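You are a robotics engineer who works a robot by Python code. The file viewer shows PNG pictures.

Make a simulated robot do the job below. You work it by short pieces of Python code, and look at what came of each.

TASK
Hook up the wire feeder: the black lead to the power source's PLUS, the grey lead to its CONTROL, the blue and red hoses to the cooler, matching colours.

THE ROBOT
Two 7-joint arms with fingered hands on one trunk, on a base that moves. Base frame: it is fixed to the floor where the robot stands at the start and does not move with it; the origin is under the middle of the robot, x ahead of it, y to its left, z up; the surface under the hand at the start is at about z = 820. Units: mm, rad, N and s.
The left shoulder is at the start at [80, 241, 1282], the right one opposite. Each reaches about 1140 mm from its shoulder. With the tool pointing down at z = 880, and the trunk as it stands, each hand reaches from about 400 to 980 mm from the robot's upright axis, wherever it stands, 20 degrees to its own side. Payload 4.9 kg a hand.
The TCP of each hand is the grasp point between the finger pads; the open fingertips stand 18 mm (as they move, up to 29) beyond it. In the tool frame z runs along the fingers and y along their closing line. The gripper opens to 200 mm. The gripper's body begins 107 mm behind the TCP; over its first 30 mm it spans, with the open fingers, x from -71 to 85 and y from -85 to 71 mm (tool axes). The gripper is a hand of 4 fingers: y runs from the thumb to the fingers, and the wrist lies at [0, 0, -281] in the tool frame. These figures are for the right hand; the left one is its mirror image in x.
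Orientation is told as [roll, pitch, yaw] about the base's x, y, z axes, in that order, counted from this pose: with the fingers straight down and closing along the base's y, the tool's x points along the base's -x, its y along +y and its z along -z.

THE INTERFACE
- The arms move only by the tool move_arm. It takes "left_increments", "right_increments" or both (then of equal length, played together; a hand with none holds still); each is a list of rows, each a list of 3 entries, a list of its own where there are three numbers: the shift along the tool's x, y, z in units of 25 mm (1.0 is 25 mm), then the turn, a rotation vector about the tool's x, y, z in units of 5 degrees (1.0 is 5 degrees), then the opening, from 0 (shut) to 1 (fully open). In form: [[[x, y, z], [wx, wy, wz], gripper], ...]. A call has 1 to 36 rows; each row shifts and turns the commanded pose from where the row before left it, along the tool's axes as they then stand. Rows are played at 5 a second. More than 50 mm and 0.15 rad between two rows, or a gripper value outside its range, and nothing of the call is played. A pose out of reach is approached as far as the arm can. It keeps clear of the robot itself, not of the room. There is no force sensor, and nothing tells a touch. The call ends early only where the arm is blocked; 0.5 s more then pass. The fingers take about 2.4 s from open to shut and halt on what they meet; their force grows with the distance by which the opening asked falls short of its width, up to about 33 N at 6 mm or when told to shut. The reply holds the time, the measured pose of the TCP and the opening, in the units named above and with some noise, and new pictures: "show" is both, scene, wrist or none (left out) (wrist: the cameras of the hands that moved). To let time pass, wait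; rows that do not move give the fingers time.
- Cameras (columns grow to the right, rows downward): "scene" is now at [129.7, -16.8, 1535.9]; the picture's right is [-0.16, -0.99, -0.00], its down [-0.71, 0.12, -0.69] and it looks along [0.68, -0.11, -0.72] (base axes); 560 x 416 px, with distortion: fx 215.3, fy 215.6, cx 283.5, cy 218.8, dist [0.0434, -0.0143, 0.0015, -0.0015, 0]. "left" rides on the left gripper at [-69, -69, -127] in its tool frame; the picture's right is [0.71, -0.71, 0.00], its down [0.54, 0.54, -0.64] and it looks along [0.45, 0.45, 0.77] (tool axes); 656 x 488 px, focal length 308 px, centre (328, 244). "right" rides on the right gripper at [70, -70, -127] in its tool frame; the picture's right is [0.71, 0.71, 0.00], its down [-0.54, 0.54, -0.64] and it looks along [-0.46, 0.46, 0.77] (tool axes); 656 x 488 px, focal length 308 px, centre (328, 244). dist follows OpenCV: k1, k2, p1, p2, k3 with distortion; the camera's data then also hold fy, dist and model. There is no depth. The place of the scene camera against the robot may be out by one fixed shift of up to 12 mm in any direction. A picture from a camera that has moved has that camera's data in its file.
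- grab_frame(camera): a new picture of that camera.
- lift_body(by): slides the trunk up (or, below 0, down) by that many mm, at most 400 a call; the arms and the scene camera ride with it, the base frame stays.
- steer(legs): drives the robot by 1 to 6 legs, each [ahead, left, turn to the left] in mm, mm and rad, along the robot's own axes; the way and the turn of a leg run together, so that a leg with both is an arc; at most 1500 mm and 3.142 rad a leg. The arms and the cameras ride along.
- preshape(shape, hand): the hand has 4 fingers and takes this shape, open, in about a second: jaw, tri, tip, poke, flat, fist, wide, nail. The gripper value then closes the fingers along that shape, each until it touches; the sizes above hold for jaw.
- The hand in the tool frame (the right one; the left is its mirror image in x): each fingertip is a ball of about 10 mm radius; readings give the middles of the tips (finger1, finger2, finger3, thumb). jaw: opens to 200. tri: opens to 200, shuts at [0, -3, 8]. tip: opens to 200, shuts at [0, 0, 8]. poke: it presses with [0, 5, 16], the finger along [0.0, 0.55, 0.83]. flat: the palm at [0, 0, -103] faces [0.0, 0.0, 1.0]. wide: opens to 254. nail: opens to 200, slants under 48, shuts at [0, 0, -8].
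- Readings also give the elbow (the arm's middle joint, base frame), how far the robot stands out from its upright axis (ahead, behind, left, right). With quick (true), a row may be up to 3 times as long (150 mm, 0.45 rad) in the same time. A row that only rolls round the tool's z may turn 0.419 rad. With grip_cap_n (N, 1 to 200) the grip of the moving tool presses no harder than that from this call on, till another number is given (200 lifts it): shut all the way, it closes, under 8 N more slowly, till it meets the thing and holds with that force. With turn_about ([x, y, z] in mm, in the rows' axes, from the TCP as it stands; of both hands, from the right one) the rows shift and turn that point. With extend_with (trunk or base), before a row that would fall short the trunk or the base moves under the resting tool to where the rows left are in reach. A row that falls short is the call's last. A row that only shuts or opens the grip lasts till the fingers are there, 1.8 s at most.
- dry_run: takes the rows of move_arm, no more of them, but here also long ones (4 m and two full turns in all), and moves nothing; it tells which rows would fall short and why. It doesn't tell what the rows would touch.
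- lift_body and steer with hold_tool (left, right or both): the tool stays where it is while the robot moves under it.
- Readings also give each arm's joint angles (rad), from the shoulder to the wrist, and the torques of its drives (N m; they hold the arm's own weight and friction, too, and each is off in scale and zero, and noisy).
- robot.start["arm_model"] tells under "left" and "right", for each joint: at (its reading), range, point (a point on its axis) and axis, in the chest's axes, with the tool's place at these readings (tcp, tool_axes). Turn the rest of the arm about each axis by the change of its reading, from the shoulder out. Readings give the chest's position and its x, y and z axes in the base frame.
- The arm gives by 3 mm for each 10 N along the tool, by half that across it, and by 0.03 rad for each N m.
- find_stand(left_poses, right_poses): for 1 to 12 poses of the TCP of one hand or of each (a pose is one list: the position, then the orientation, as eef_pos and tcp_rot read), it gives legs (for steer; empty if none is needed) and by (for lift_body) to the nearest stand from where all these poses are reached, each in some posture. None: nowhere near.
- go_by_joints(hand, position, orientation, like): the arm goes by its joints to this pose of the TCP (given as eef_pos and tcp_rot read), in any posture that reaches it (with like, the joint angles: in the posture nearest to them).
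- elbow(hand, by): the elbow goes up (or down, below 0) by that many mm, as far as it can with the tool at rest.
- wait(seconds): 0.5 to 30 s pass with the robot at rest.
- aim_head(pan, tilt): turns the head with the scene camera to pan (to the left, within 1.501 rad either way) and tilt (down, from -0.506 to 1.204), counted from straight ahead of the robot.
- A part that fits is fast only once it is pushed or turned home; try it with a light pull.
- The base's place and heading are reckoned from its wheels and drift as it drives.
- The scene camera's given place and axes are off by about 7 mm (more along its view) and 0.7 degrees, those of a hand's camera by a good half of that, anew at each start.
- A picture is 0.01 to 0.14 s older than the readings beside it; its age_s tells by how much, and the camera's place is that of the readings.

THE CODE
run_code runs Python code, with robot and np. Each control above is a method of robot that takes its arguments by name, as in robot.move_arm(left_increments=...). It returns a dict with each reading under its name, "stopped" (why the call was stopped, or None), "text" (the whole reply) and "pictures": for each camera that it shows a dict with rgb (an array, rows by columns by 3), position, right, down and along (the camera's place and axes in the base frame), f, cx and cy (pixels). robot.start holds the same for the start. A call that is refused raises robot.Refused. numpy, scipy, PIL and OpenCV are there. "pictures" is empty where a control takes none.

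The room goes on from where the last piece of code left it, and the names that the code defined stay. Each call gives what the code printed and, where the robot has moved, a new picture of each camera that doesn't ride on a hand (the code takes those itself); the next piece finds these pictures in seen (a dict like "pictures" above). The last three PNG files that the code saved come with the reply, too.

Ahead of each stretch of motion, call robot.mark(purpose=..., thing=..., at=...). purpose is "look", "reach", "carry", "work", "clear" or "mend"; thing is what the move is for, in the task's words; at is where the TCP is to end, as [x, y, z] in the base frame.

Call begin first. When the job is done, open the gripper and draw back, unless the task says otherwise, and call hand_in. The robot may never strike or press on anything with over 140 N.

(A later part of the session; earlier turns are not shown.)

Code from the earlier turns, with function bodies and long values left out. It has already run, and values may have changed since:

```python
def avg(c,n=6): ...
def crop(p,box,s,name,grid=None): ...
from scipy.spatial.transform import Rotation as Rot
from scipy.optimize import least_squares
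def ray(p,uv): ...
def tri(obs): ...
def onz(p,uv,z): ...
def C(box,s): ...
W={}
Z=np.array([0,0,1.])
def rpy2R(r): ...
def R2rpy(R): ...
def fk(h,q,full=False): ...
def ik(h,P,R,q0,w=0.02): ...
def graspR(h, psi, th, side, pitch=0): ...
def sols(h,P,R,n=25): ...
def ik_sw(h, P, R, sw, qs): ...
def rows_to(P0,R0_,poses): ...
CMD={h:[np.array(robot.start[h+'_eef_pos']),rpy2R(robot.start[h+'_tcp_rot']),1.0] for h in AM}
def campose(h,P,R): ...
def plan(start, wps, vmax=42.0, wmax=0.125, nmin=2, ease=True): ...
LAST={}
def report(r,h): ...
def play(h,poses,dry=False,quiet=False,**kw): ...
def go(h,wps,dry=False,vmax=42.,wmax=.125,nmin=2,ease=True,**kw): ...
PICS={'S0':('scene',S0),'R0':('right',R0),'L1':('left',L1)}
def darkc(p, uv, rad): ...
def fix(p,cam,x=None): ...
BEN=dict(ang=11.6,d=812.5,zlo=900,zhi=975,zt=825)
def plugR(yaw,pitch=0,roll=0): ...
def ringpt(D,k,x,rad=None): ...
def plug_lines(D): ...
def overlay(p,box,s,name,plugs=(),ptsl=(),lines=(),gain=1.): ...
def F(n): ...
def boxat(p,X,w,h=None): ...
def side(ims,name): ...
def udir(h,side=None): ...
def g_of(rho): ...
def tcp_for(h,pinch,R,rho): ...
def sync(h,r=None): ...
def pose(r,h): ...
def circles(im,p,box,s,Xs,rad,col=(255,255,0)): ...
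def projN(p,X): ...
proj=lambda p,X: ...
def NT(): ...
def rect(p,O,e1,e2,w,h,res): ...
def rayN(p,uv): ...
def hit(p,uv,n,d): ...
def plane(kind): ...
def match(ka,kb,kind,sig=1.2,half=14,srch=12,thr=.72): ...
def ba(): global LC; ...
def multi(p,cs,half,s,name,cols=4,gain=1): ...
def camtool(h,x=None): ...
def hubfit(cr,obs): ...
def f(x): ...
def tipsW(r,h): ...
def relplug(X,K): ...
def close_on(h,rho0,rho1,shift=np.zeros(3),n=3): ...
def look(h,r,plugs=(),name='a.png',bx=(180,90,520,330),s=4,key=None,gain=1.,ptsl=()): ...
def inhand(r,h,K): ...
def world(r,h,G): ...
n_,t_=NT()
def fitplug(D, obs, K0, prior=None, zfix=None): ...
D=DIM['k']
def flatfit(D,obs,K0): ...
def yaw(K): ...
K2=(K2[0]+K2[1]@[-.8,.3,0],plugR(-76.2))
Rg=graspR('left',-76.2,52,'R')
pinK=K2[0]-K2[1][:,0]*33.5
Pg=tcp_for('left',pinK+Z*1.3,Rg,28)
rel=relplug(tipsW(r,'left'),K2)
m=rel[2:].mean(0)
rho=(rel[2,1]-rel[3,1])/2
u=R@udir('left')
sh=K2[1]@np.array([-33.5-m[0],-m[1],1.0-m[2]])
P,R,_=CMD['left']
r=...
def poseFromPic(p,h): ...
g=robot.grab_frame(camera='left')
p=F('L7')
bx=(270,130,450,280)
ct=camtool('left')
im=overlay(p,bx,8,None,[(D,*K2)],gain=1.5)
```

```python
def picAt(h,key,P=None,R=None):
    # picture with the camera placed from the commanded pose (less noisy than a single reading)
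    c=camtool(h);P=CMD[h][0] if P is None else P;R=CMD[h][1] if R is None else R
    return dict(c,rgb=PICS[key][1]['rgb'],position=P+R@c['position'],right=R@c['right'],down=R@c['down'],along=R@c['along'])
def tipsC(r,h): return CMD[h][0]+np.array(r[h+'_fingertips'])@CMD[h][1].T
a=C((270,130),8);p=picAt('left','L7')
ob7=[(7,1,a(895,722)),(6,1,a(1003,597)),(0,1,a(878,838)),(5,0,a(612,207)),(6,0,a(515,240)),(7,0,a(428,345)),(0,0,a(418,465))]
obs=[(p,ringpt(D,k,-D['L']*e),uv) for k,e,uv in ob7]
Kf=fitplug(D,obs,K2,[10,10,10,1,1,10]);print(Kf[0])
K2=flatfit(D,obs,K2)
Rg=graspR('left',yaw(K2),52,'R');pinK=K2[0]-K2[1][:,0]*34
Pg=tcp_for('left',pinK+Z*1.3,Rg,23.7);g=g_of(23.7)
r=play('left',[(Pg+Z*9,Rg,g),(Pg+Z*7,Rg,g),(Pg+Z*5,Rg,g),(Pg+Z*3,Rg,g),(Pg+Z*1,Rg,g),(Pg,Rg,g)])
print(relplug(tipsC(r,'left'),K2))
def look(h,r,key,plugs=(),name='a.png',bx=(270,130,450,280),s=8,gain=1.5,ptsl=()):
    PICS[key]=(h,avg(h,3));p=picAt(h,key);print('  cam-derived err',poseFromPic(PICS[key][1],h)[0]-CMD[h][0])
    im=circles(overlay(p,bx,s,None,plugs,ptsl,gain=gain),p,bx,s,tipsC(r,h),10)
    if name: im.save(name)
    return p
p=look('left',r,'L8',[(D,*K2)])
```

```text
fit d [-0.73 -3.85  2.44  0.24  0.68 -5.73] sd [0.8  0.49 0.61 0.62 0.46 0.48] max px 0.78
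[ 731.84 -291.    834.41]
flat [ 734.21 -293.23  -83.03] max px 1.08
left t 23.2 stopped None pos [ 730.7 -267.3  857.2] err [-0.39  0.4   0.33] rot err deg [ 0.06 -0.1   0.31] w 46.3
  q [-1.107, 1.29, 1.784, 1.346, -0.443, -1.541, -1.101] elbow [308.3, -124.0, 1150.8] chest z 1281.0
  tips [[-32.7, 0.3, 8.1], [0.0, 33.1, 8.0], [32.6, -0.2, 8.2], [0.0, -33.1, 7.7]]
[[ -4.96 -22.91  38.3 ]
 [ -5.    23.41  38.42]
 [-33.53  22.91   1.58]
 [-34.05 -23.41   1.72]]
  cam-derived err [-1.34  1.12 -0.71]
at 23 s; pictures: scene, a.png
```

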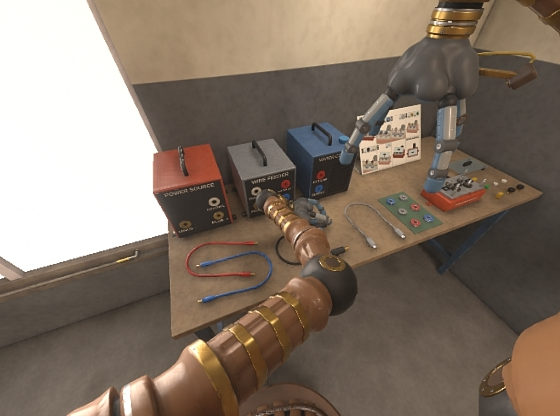

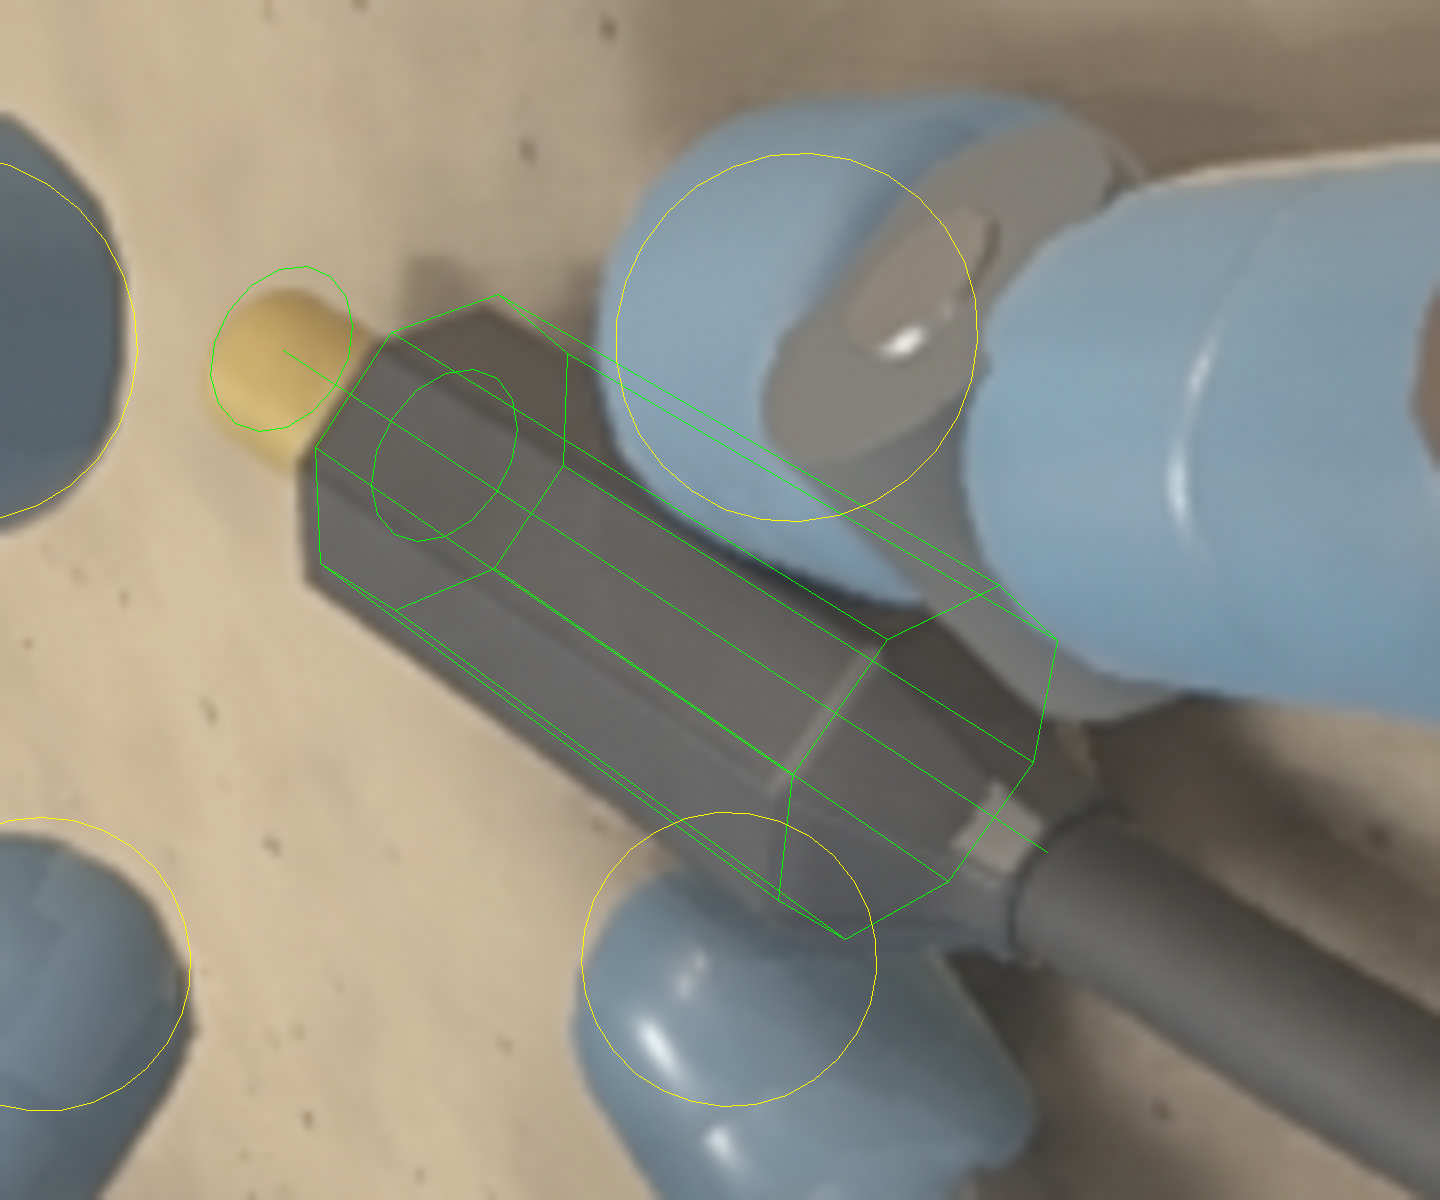

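```python
def show(r,h,K): print(r['time_s'],'w',r[h+'_grip_width'],relplug(tipsC(r,h),K).round(1).tolist(),r[h+'_fingertips'],'err',(np.array(r[h+'_eef_pos'])-CMD[h][0]).round(1))
P,R,_=CMD['left']
r=play('left',[(P,R,0.)],quiet=True,grip_cap_n=8);show(r,'left',K2)
for i in range(3):
    r=robot.wait(seconds=.5);show(r,'left',K2)
p=look('left',r,'L9',[(D,*K2)],bx=(250,130,450,290),s=7)
```

```text
24.3 w 32.4 [[-11.5, -14.4, 31.1], [-9.4, 15.8, 32.3], [-32.6, 20.8, 2.8], [-31.6, -19.7, 4.7]] [[-19.8, -0.5, 7.4], [-0.1, 22.4, 8.3], [30.0, -0.6, 8.2], [-0.1, -27.8, 7.8]] err [-0.3  0.3  0.3]
24.8 w 26.4 [[-13.8, -8.9, 25.7], [-13.1, 11.0, 29.7], [-32.6, 20.8, 2.8], [-31.6, -19.7, 4.7]] [[-11.9, -0.7, 8.9], [-0.4, 15.9, 7.0], [30.0, -0.6, 8.2], [-0.1, -27.8, 7.8]] err [-0.3  0.3  0.3]
25.3 w 23.0 [[-15.8, -6.9, 22.7], [-14.4, 7.8, 24.7], [-32.6, 20.8, 2.8], [-31.5, -19.2, 4.4]] [[-8.0, -1.8, 9.2], [0.7, 10.3, 9.0], [30.0, -0.6, 8.2], [0.4, -27.5, 8.1]] err [-0.3  0.3  0.2]
26.0 w 21.7 [[-19.9, -5.9, 21.1], [-18.0, 8.3, 23.0], [-30.2, 20.6, 5.7], [-31.4, -17.5, 6.9]] [[-4.6, -3.8, 6.9], [3.6, 8.2, 7.2], [27.2, 1.9, 8.3], [0.1, -24.9, 6.6]] err [-0.3  0.4  0. ]
  cam-derived err [-1.2   1.08 -1.01]
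at 26 s; pictures: scene, a.png
```

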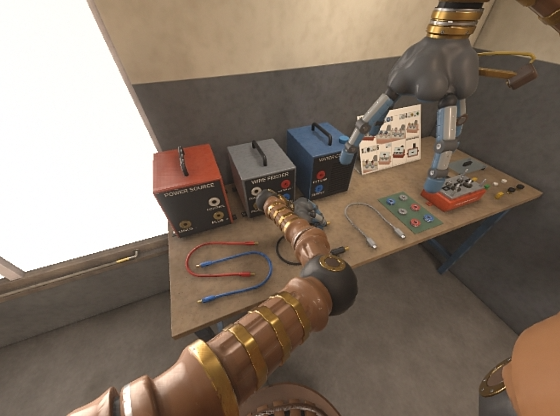

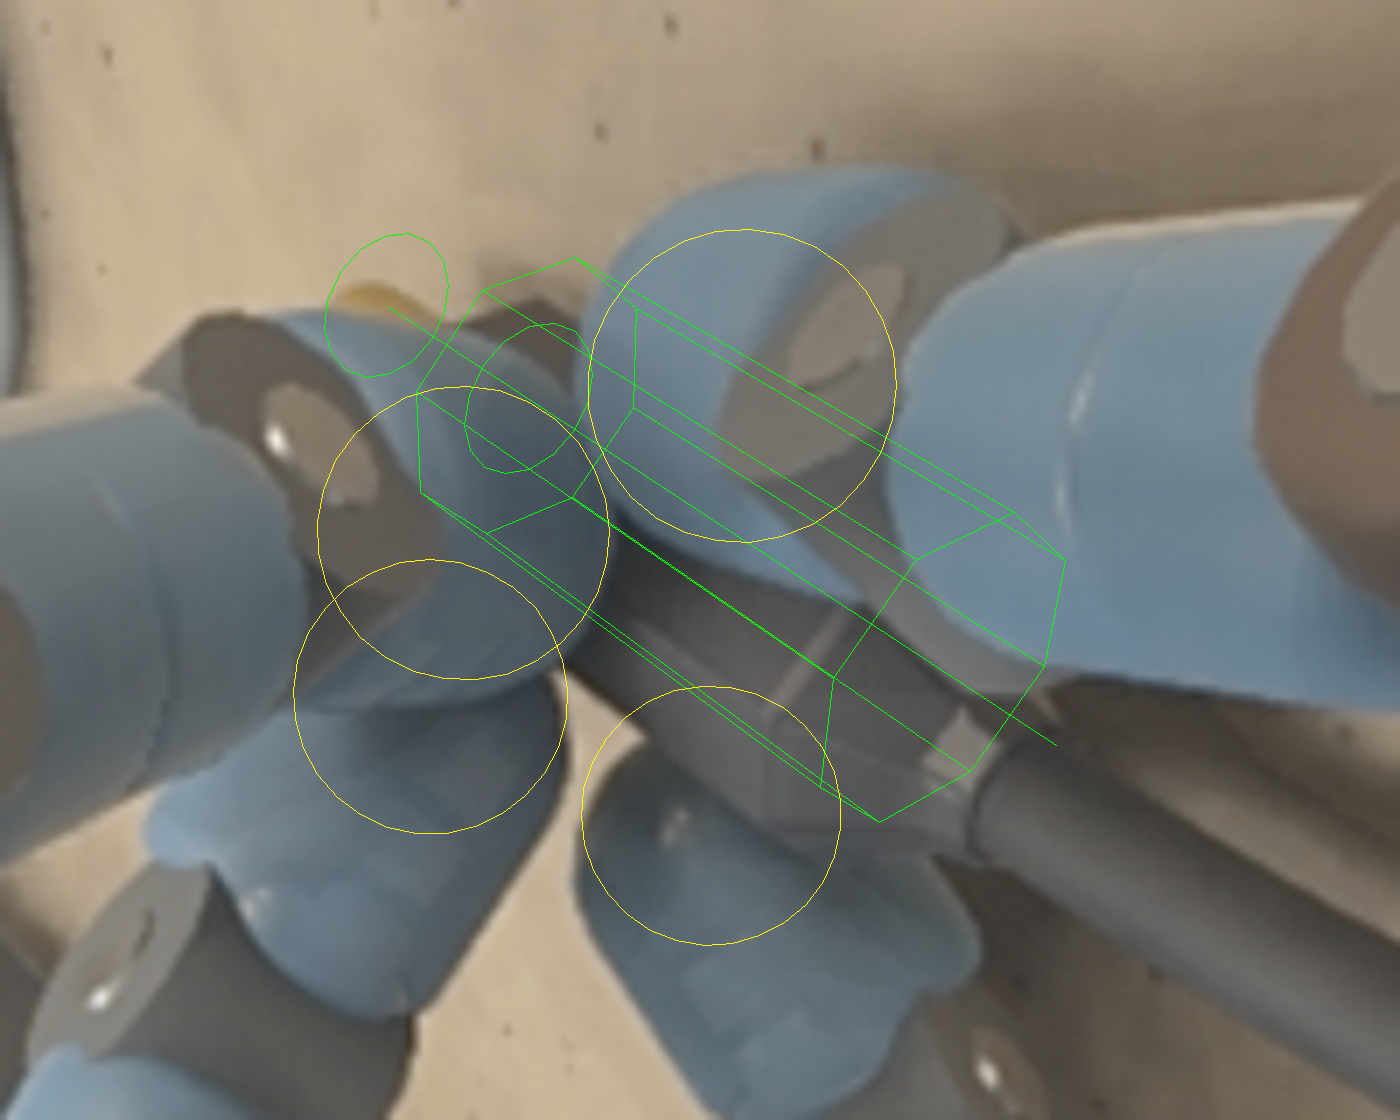

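```python
robot.mark(purpose='carry',thing='black lead to power source PLUS',at=(W['p_plus']-n_*25+Z*22).round().tolist())
P,R,_=CMD['left']
r=play('left',[(P+Z*z+t_*l,R,0.) for z,l in [(4,0),(11,0),(20,2),(30,6),(40,12),(48,18)]],quiet=True);show(r,'left',K2)
Kh=(K2[0]+CMD['left'][0]-P,K2[1])
p=look('left',r,'L10',[(D,*Kh)],bx=(250,130,450,290),s=7)
PICS['R10']=('right',avg('right',3));overlay(F('R10'),boxat(F('R10'),Kh[0],70,55),8,'b.png',[(D,*Kh)])
```

```text
27.7 w 21.5 [[-39.4, -6.9, 68.4], [-37.7, 6.7, 70.0], [-49.3, 17.8, 54.0], [-48.1, -20.0, 54.0]] [[-2.9, -4.2, 6.1], [5.1, 7.0, 6.5], [26.9, 0.9, 7.2], [-0.3, -25.3, 8.1]] err [-0.5 -0.2 -1. ]
  cam-derived err [-0.83 -0.04 -0.91]
at 28 s; pictures: scene, a.png, b.png
```

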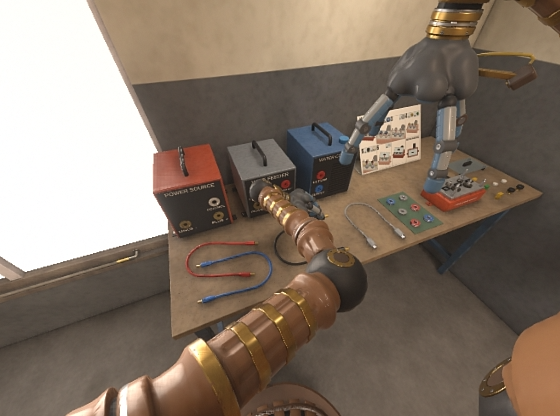

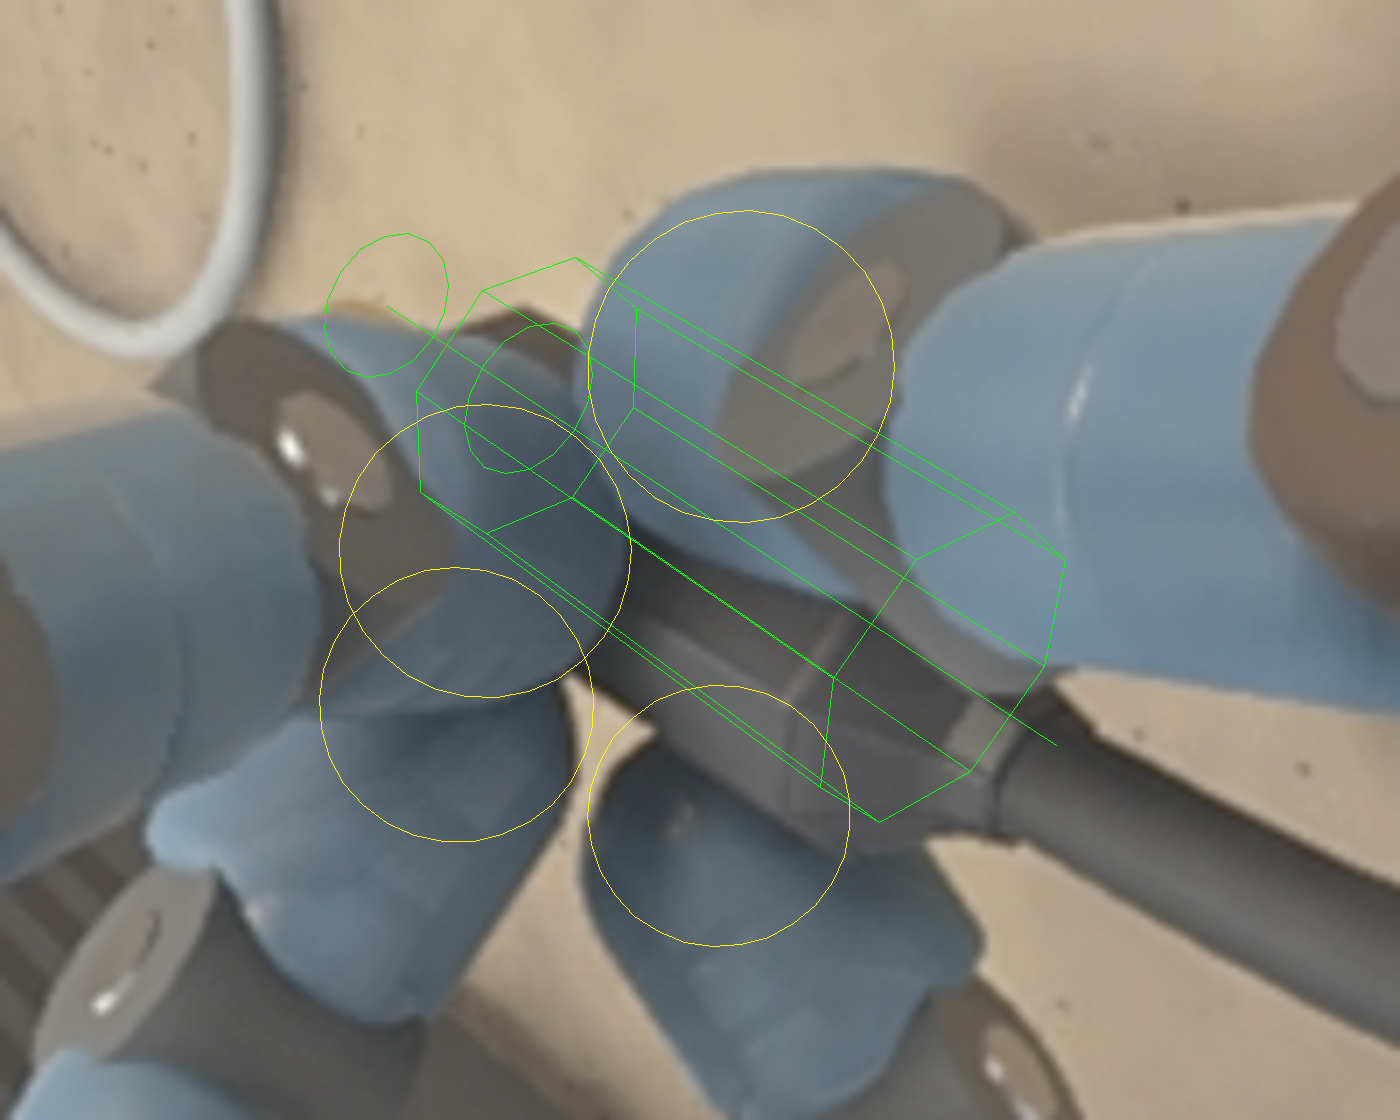

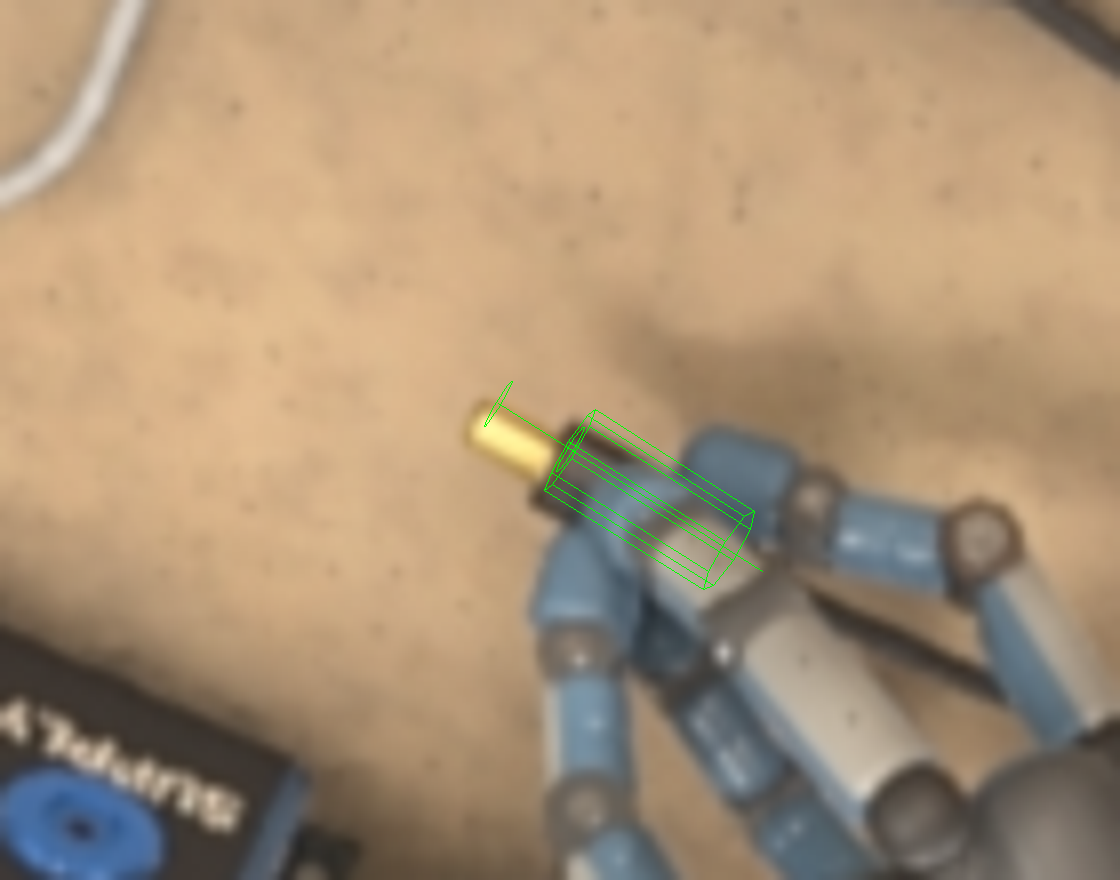

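```python
def pitch(K): return np.degrees(np.arcsin(K[1][2,0]))
def fitplug(D,obs,K0,prior=None):
    def f(x):
        R=K0[1]@Rot.from_rotvec(np.radians(x[3:])).as_matrix();O=K0[0]+K0[1]@x[:3]
        return np.concatenate([(proj(o[0],O+R@o[1])-o[2])/(o[3] if len(o)>3 else .4) for o in obs]+[x/np.array(prior if prior is not None else [10,10,10,10,10,10])])
    s=least_squares(f,np.zeros(6));x=s.x;sd=np.sqrt(np.diag(np.linalg.inv(s.jac.T@s.jac)))
    K=K0[0]+K0[1]@x[:3],K0[1]@Rot.from_rotvec(np.radians(x[3:])).as_matrix()
    print('fit d',x,'sd',sd,'res',s.fun[:-6].round(1),'yaw,pitch',round(yaw(K),1),round(pitch(K),1));return K
def V(D,k,e): return ringpt(D,k,-(D['L']+.6)*e)
a=C((250,130),7);bxr=boxat(F('R10'),Kh[0],70,55);b=C(bxr[:2],8);pr=F('R10')
obs=[(p,V(D,7,1),a(787,697)),(p,V(D,6,1),a(850,607),.8),(p,V(D,0,1),a(785,820)),(p,V(D,5,0),a(525,307)),(pr,np.array([20,0,0]),b(476,420),.5),(pr,np.zeros(3),b(553,466),.5)]
Kh=fitplug(D,obs,Kh);print(relplug(tipsC(r,'left'),Kh))
side([overlay(p,(270,150,430,280),6,None,[(D,*Kh)],gain=1.5),overlay(pr,boxat(pr,Kh[0],25,30),12,None,[(D,*Kh)])],'a.png')
```

```text
fit d [ 2.06  4.61  2.64 -1.37 -0.53  3.32] sd [0.56 0.45 0.56 1.38 0.43 0.57] res [-0.4  3.3  2.  -4.  -0.7 -1.5  0.1  0.3  0.2  0.4 -0.3 -0.6] yaw,pitch -79.7 0.5
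[[-23.89  -8.67  17.79]
 [-21.39   4.74  19.63]
 [-32.45  16.87   4.03]
 [-33.5  -20.88   3.13]]
at 28 s; pictures: a.png
```

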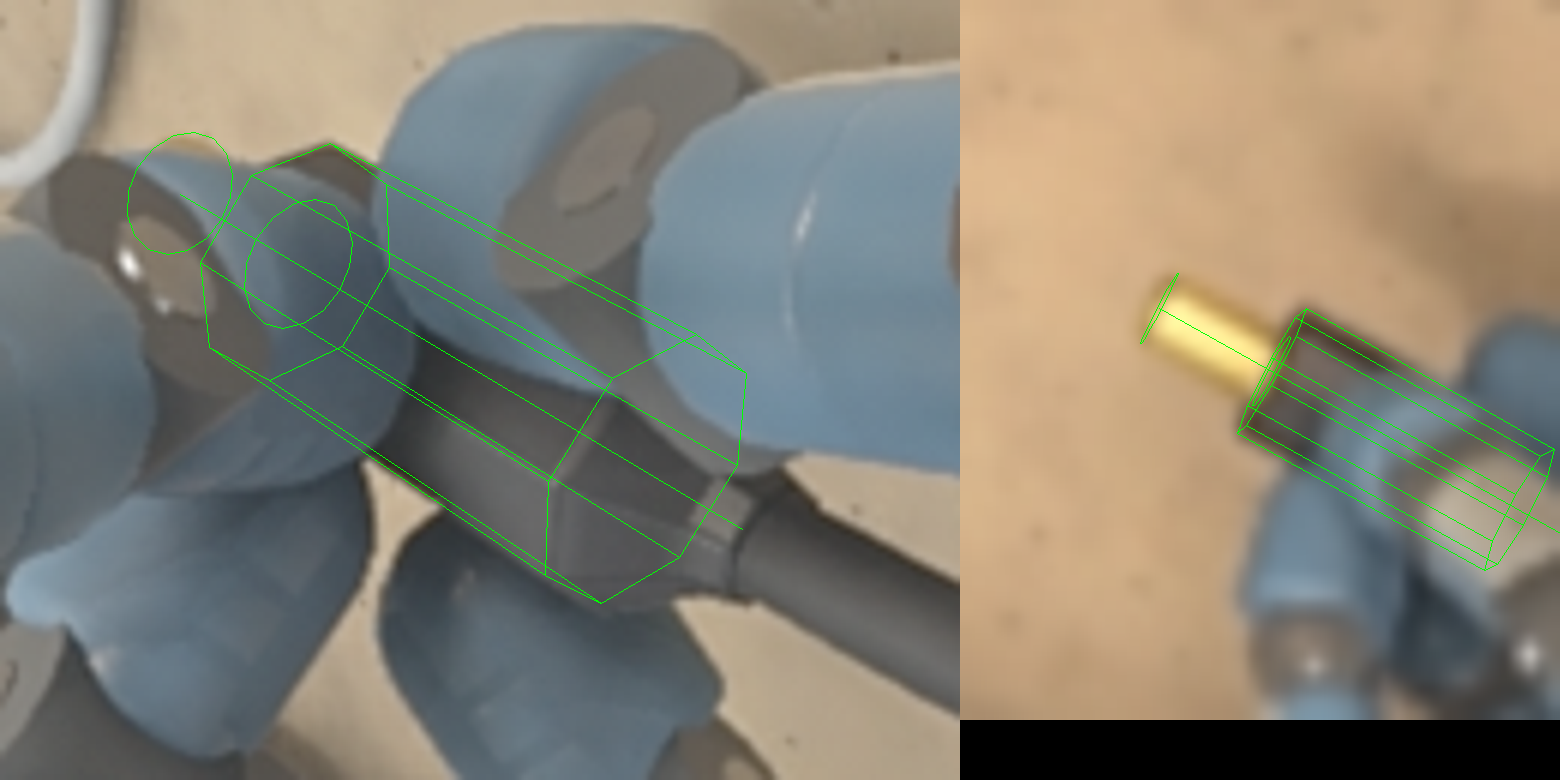

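```python
def fitplug(D,obs,K0,prior=None,tips=None):
    def f(x):
        R=K0[1]@Rot.from_rotvec(np.radians(x[3:])).as_matrix();O=K0[0]+K0[1]@x[:3]
        e=[(proj(o[0],O+R@o[1])-o[2])/(o[3] if len(o)>3 else .4) for o in obs]
        if tips is not None:
            t=relplug(tips,(O,R));e.append([(np.hypot(*t[0,1:])-np.hypot(*t[1,1:]))/.8])
        return np.concatenate(e+[x/np.array(prior if prior is not None else [10,10,10,10,10,10])])
    s=least_squares(f,np.zeros(6));x=s.x;sd=np.sqrt(np.diag(np.linalg.inv(s.jac.T@s.jac)))
    K=K0[0]+K0[1]@x[:3],K0[1]@Rot.from_rotvec(np.radians(x[3:])).as_matrix()
    print('fit d',x,'sd',sd,'res',s.fun[:-6].round(1),'yaw,pitch',round(yaw(K),1),round(pitch(K),1));return K
Kh=fitplug(D,obs,Kh,tips=tipsC(r,'left')[2:]);print(relplug(tipsC(r,'left'),Kh))
def grip(h,K): return CMD[h][1].T@(K[0]-CMD[h][0]),CMD[h][1].T@K[1]
def held(h,G): return CMD[h][0]+CMD[h][1]@G[0],CMD[h][1]@G[1]
def B(d,l,z): return n_*d+t_*l+Z*z
def dlz(X): X=np.array(X);return np.stack([X@n_,X@t_,X[...,2]],-1)
def handfor(h,G,D,tip,psi,pit=0.,roll=None):
    # hand pose that puts the pin's tip at `tip`, the plug heading psi; keeps the plug's present roll
    K=held(h,G);ro=Rot.from_matrix(K[1]).as_euler('ZYX',degrees=True)[2] if roll is None else roll
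    Rk=plugR(psi,pit,ro);R=Rk@G[1].T;return np.array(tip)-Rk[:,0]*D['lp']-R@G[0],R
G=grip('left',Kh);AN=BEN['ang'];print(dlz(Kh[0]),dlz(W['p_plus']))
s=dlz(W['p_plus'])
wp=[(*handfor('left',G,D,B(715,-340,905),-45),0),(*handfor('left',G,D,B(762,-150,905),-3),0),(*handfor('left',G,D,B(s[0]-27,s[1],s[2]),AN),0)]
go('left',wp,dry=True,vmax=32,wmax=.11)
r=go('left',wp,vmax=32,wmax=.11)
Kh=held('left',G);p=look('left',r,'L11',[(D,*Kh)],bx=(220,80,450,290),s=6,ptsl=[W['p_plus'],W['p_ctl']])
PICS['R11']=('right',avg('right',4));pr=F('R11');bxr=boxat(pr,Kh[0],40,35)
side([overlay(pr,bxr,12,None,[(D,*Kh)],[W['p_plus']],gain=1.4)],'b.png');overlay(pr,(200,40,520,360),3.5,'c.png')
```

```text
fit d [-1.23 -0.76  0.77 -0.59  0.43  0.75] sd [0.4  0.34 0.49 1.33 0.41 0.51] res [-0.9  2.9  1.8 -4.6 -0.3 -1.3 -0.1 -0.2  1.5  1.   1.  -0.1 -1.9] yaw,pitch -79.0 0.0
[[-22.89  -7.79  16.76]
 [-20.22   5.57  18.76]
 [-31.01  18.01   3.21]
 [-32.54 -19.72   1.91]]
[ 653.49 -433.57  883.38] [815.12 -28.54 896.41]
18 ['every row is in reach']
left t 34.0 stopped None pos [727.  135.3 917.3] err [-2.33 -1.18 -0.61] rot err deg [-0.14  0.05  0.1 ] w 21.4
  q [-1.112, 0.237, 0.89, 2.143, -0.428, -1.388, 0.967] elbow [166.1, 136.8, 852.9] chest z 1281.2
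  tips [[-1.8, -5.1, 6.1], [5.1, 7.0, 6.5], [28.5, 0.8, 8.0], [-0.2, -24.5, 7.1]]
  cam-derived err [-2.44 -1.91 -1.68]
at 34 s; pictures: scene, a.png, b.png, c.png
```

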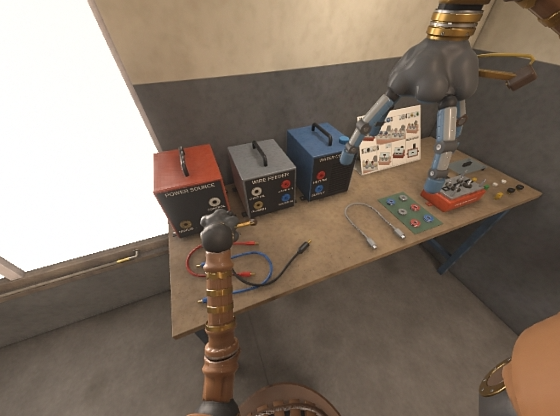

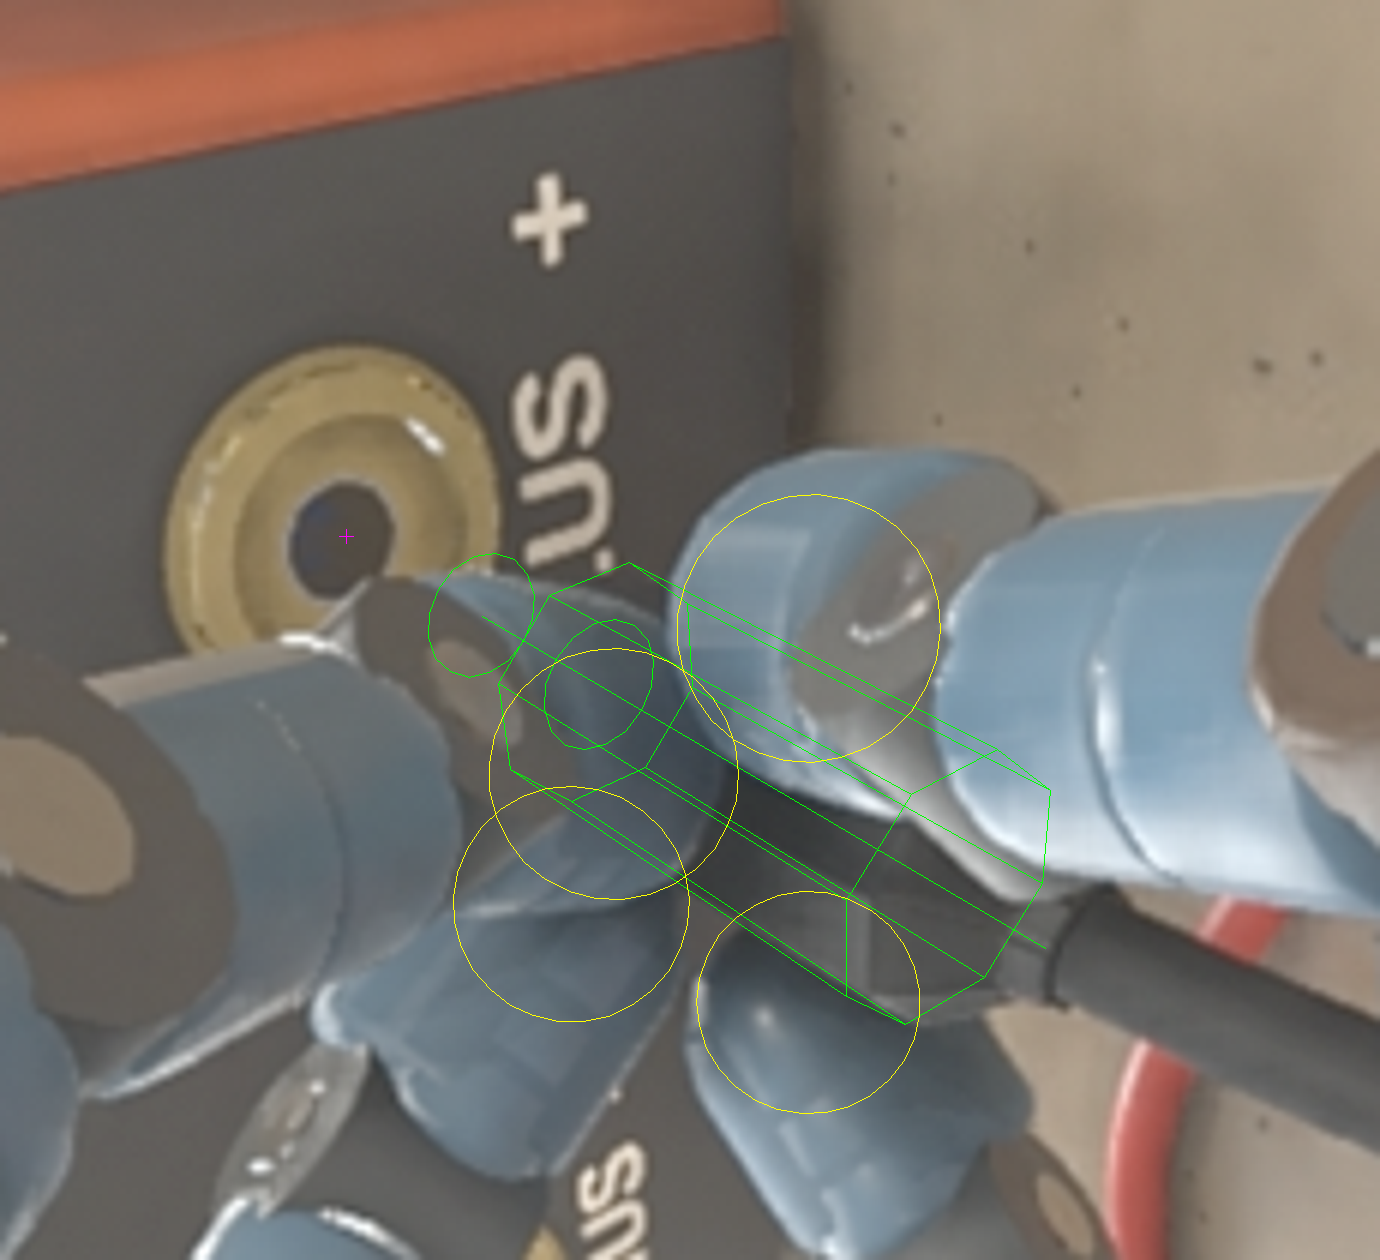

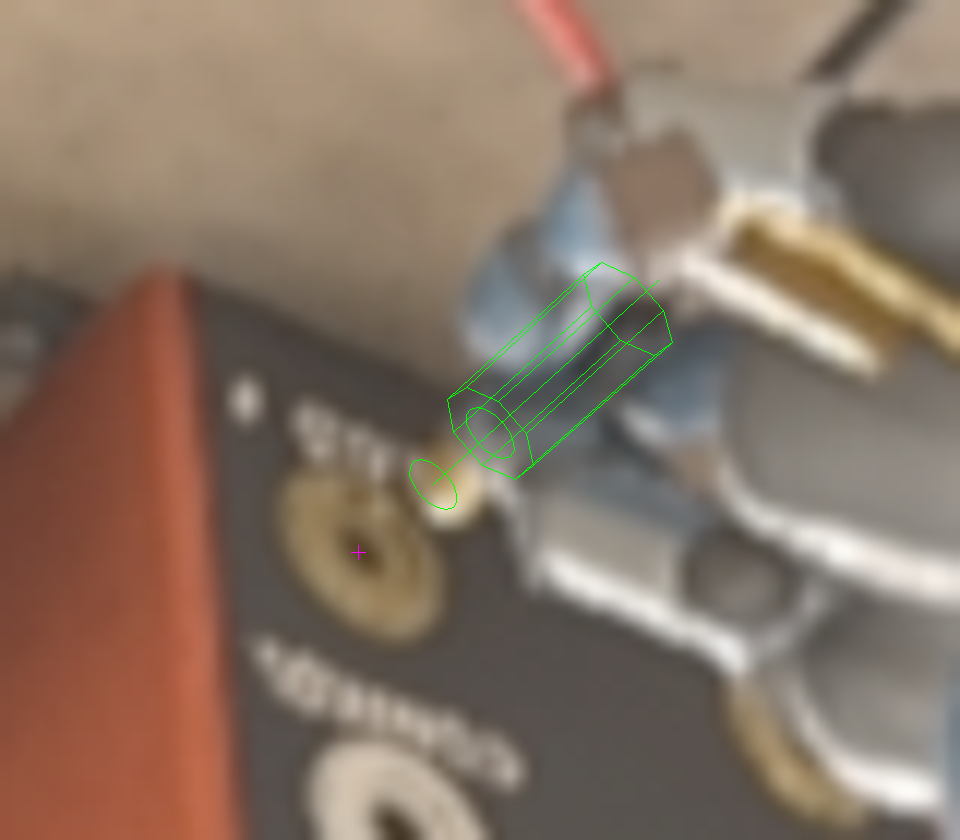

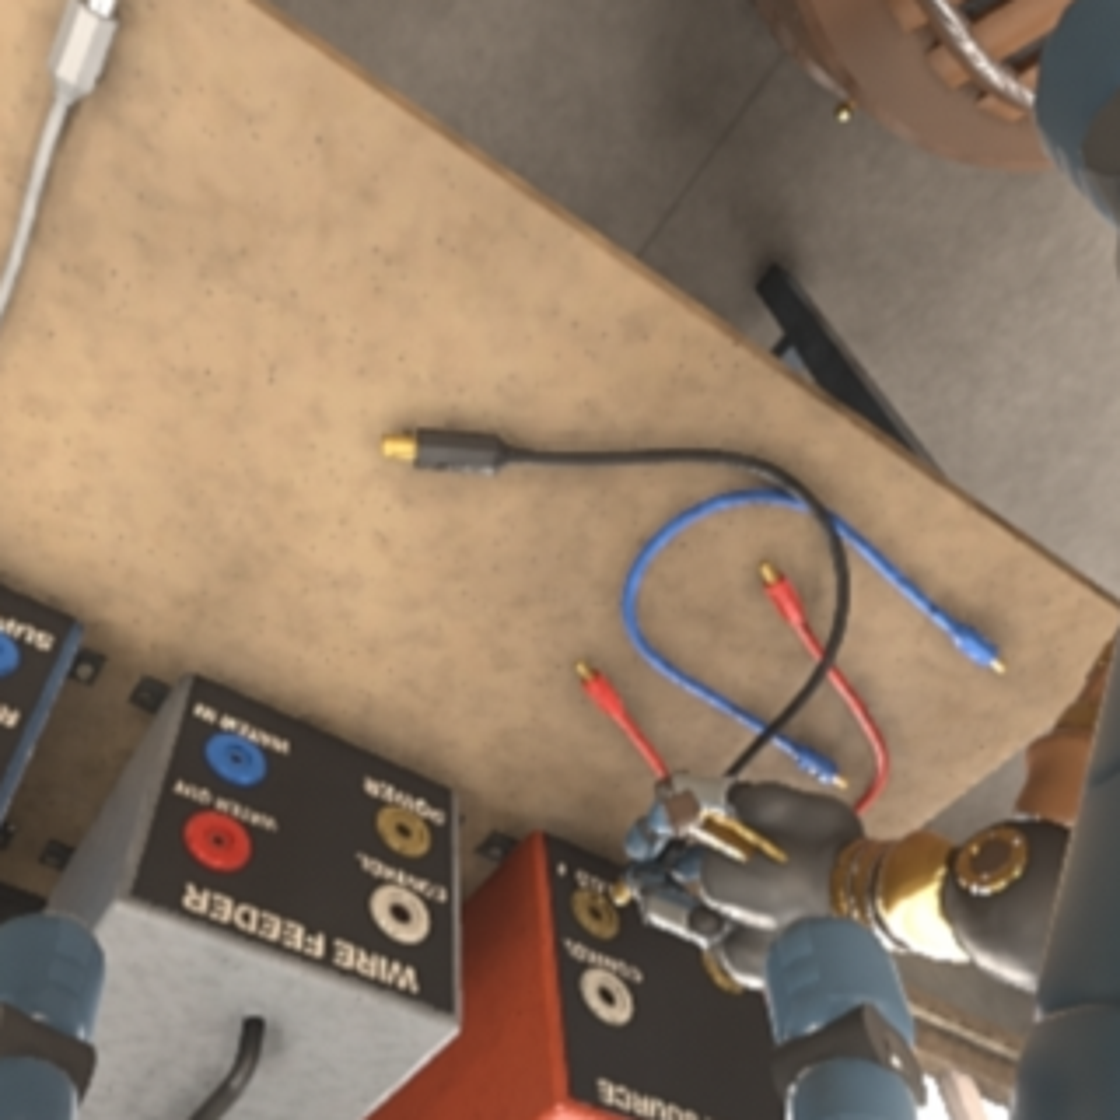

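```python
CMD['left'][0]=CMD['left'][0]+[-2.4,-1.5,-1.1]
Kh=held('left',G);p=picAt('left','L11')
overlay(p,(310,195,430,275),12,'a.png',gain=2.4)
p10=dict(p,rgb=PICS['L10'][1]['rgb']);overlay(p10,(310,195,430,275),12,'b.png',gain=2.4)
bxr=boxat(pr,Kh[0],22,18);overlay(pr,bxr,24,'c.png',gain=1.2);print(bxr)
u2,d=darkc(PICS['L11'][1],proj(p,W['p_plus']),12);print(u2,d,proj(p,W['p_plus']))
```

```text
(358, 271, 402, 307)
(np.float64(277.18117172224277), np.float64(170.80187139988374)) 19.402606101139916 [273.98 169.43]
at 34 s; pictures: a.png, b.png, c.png
```

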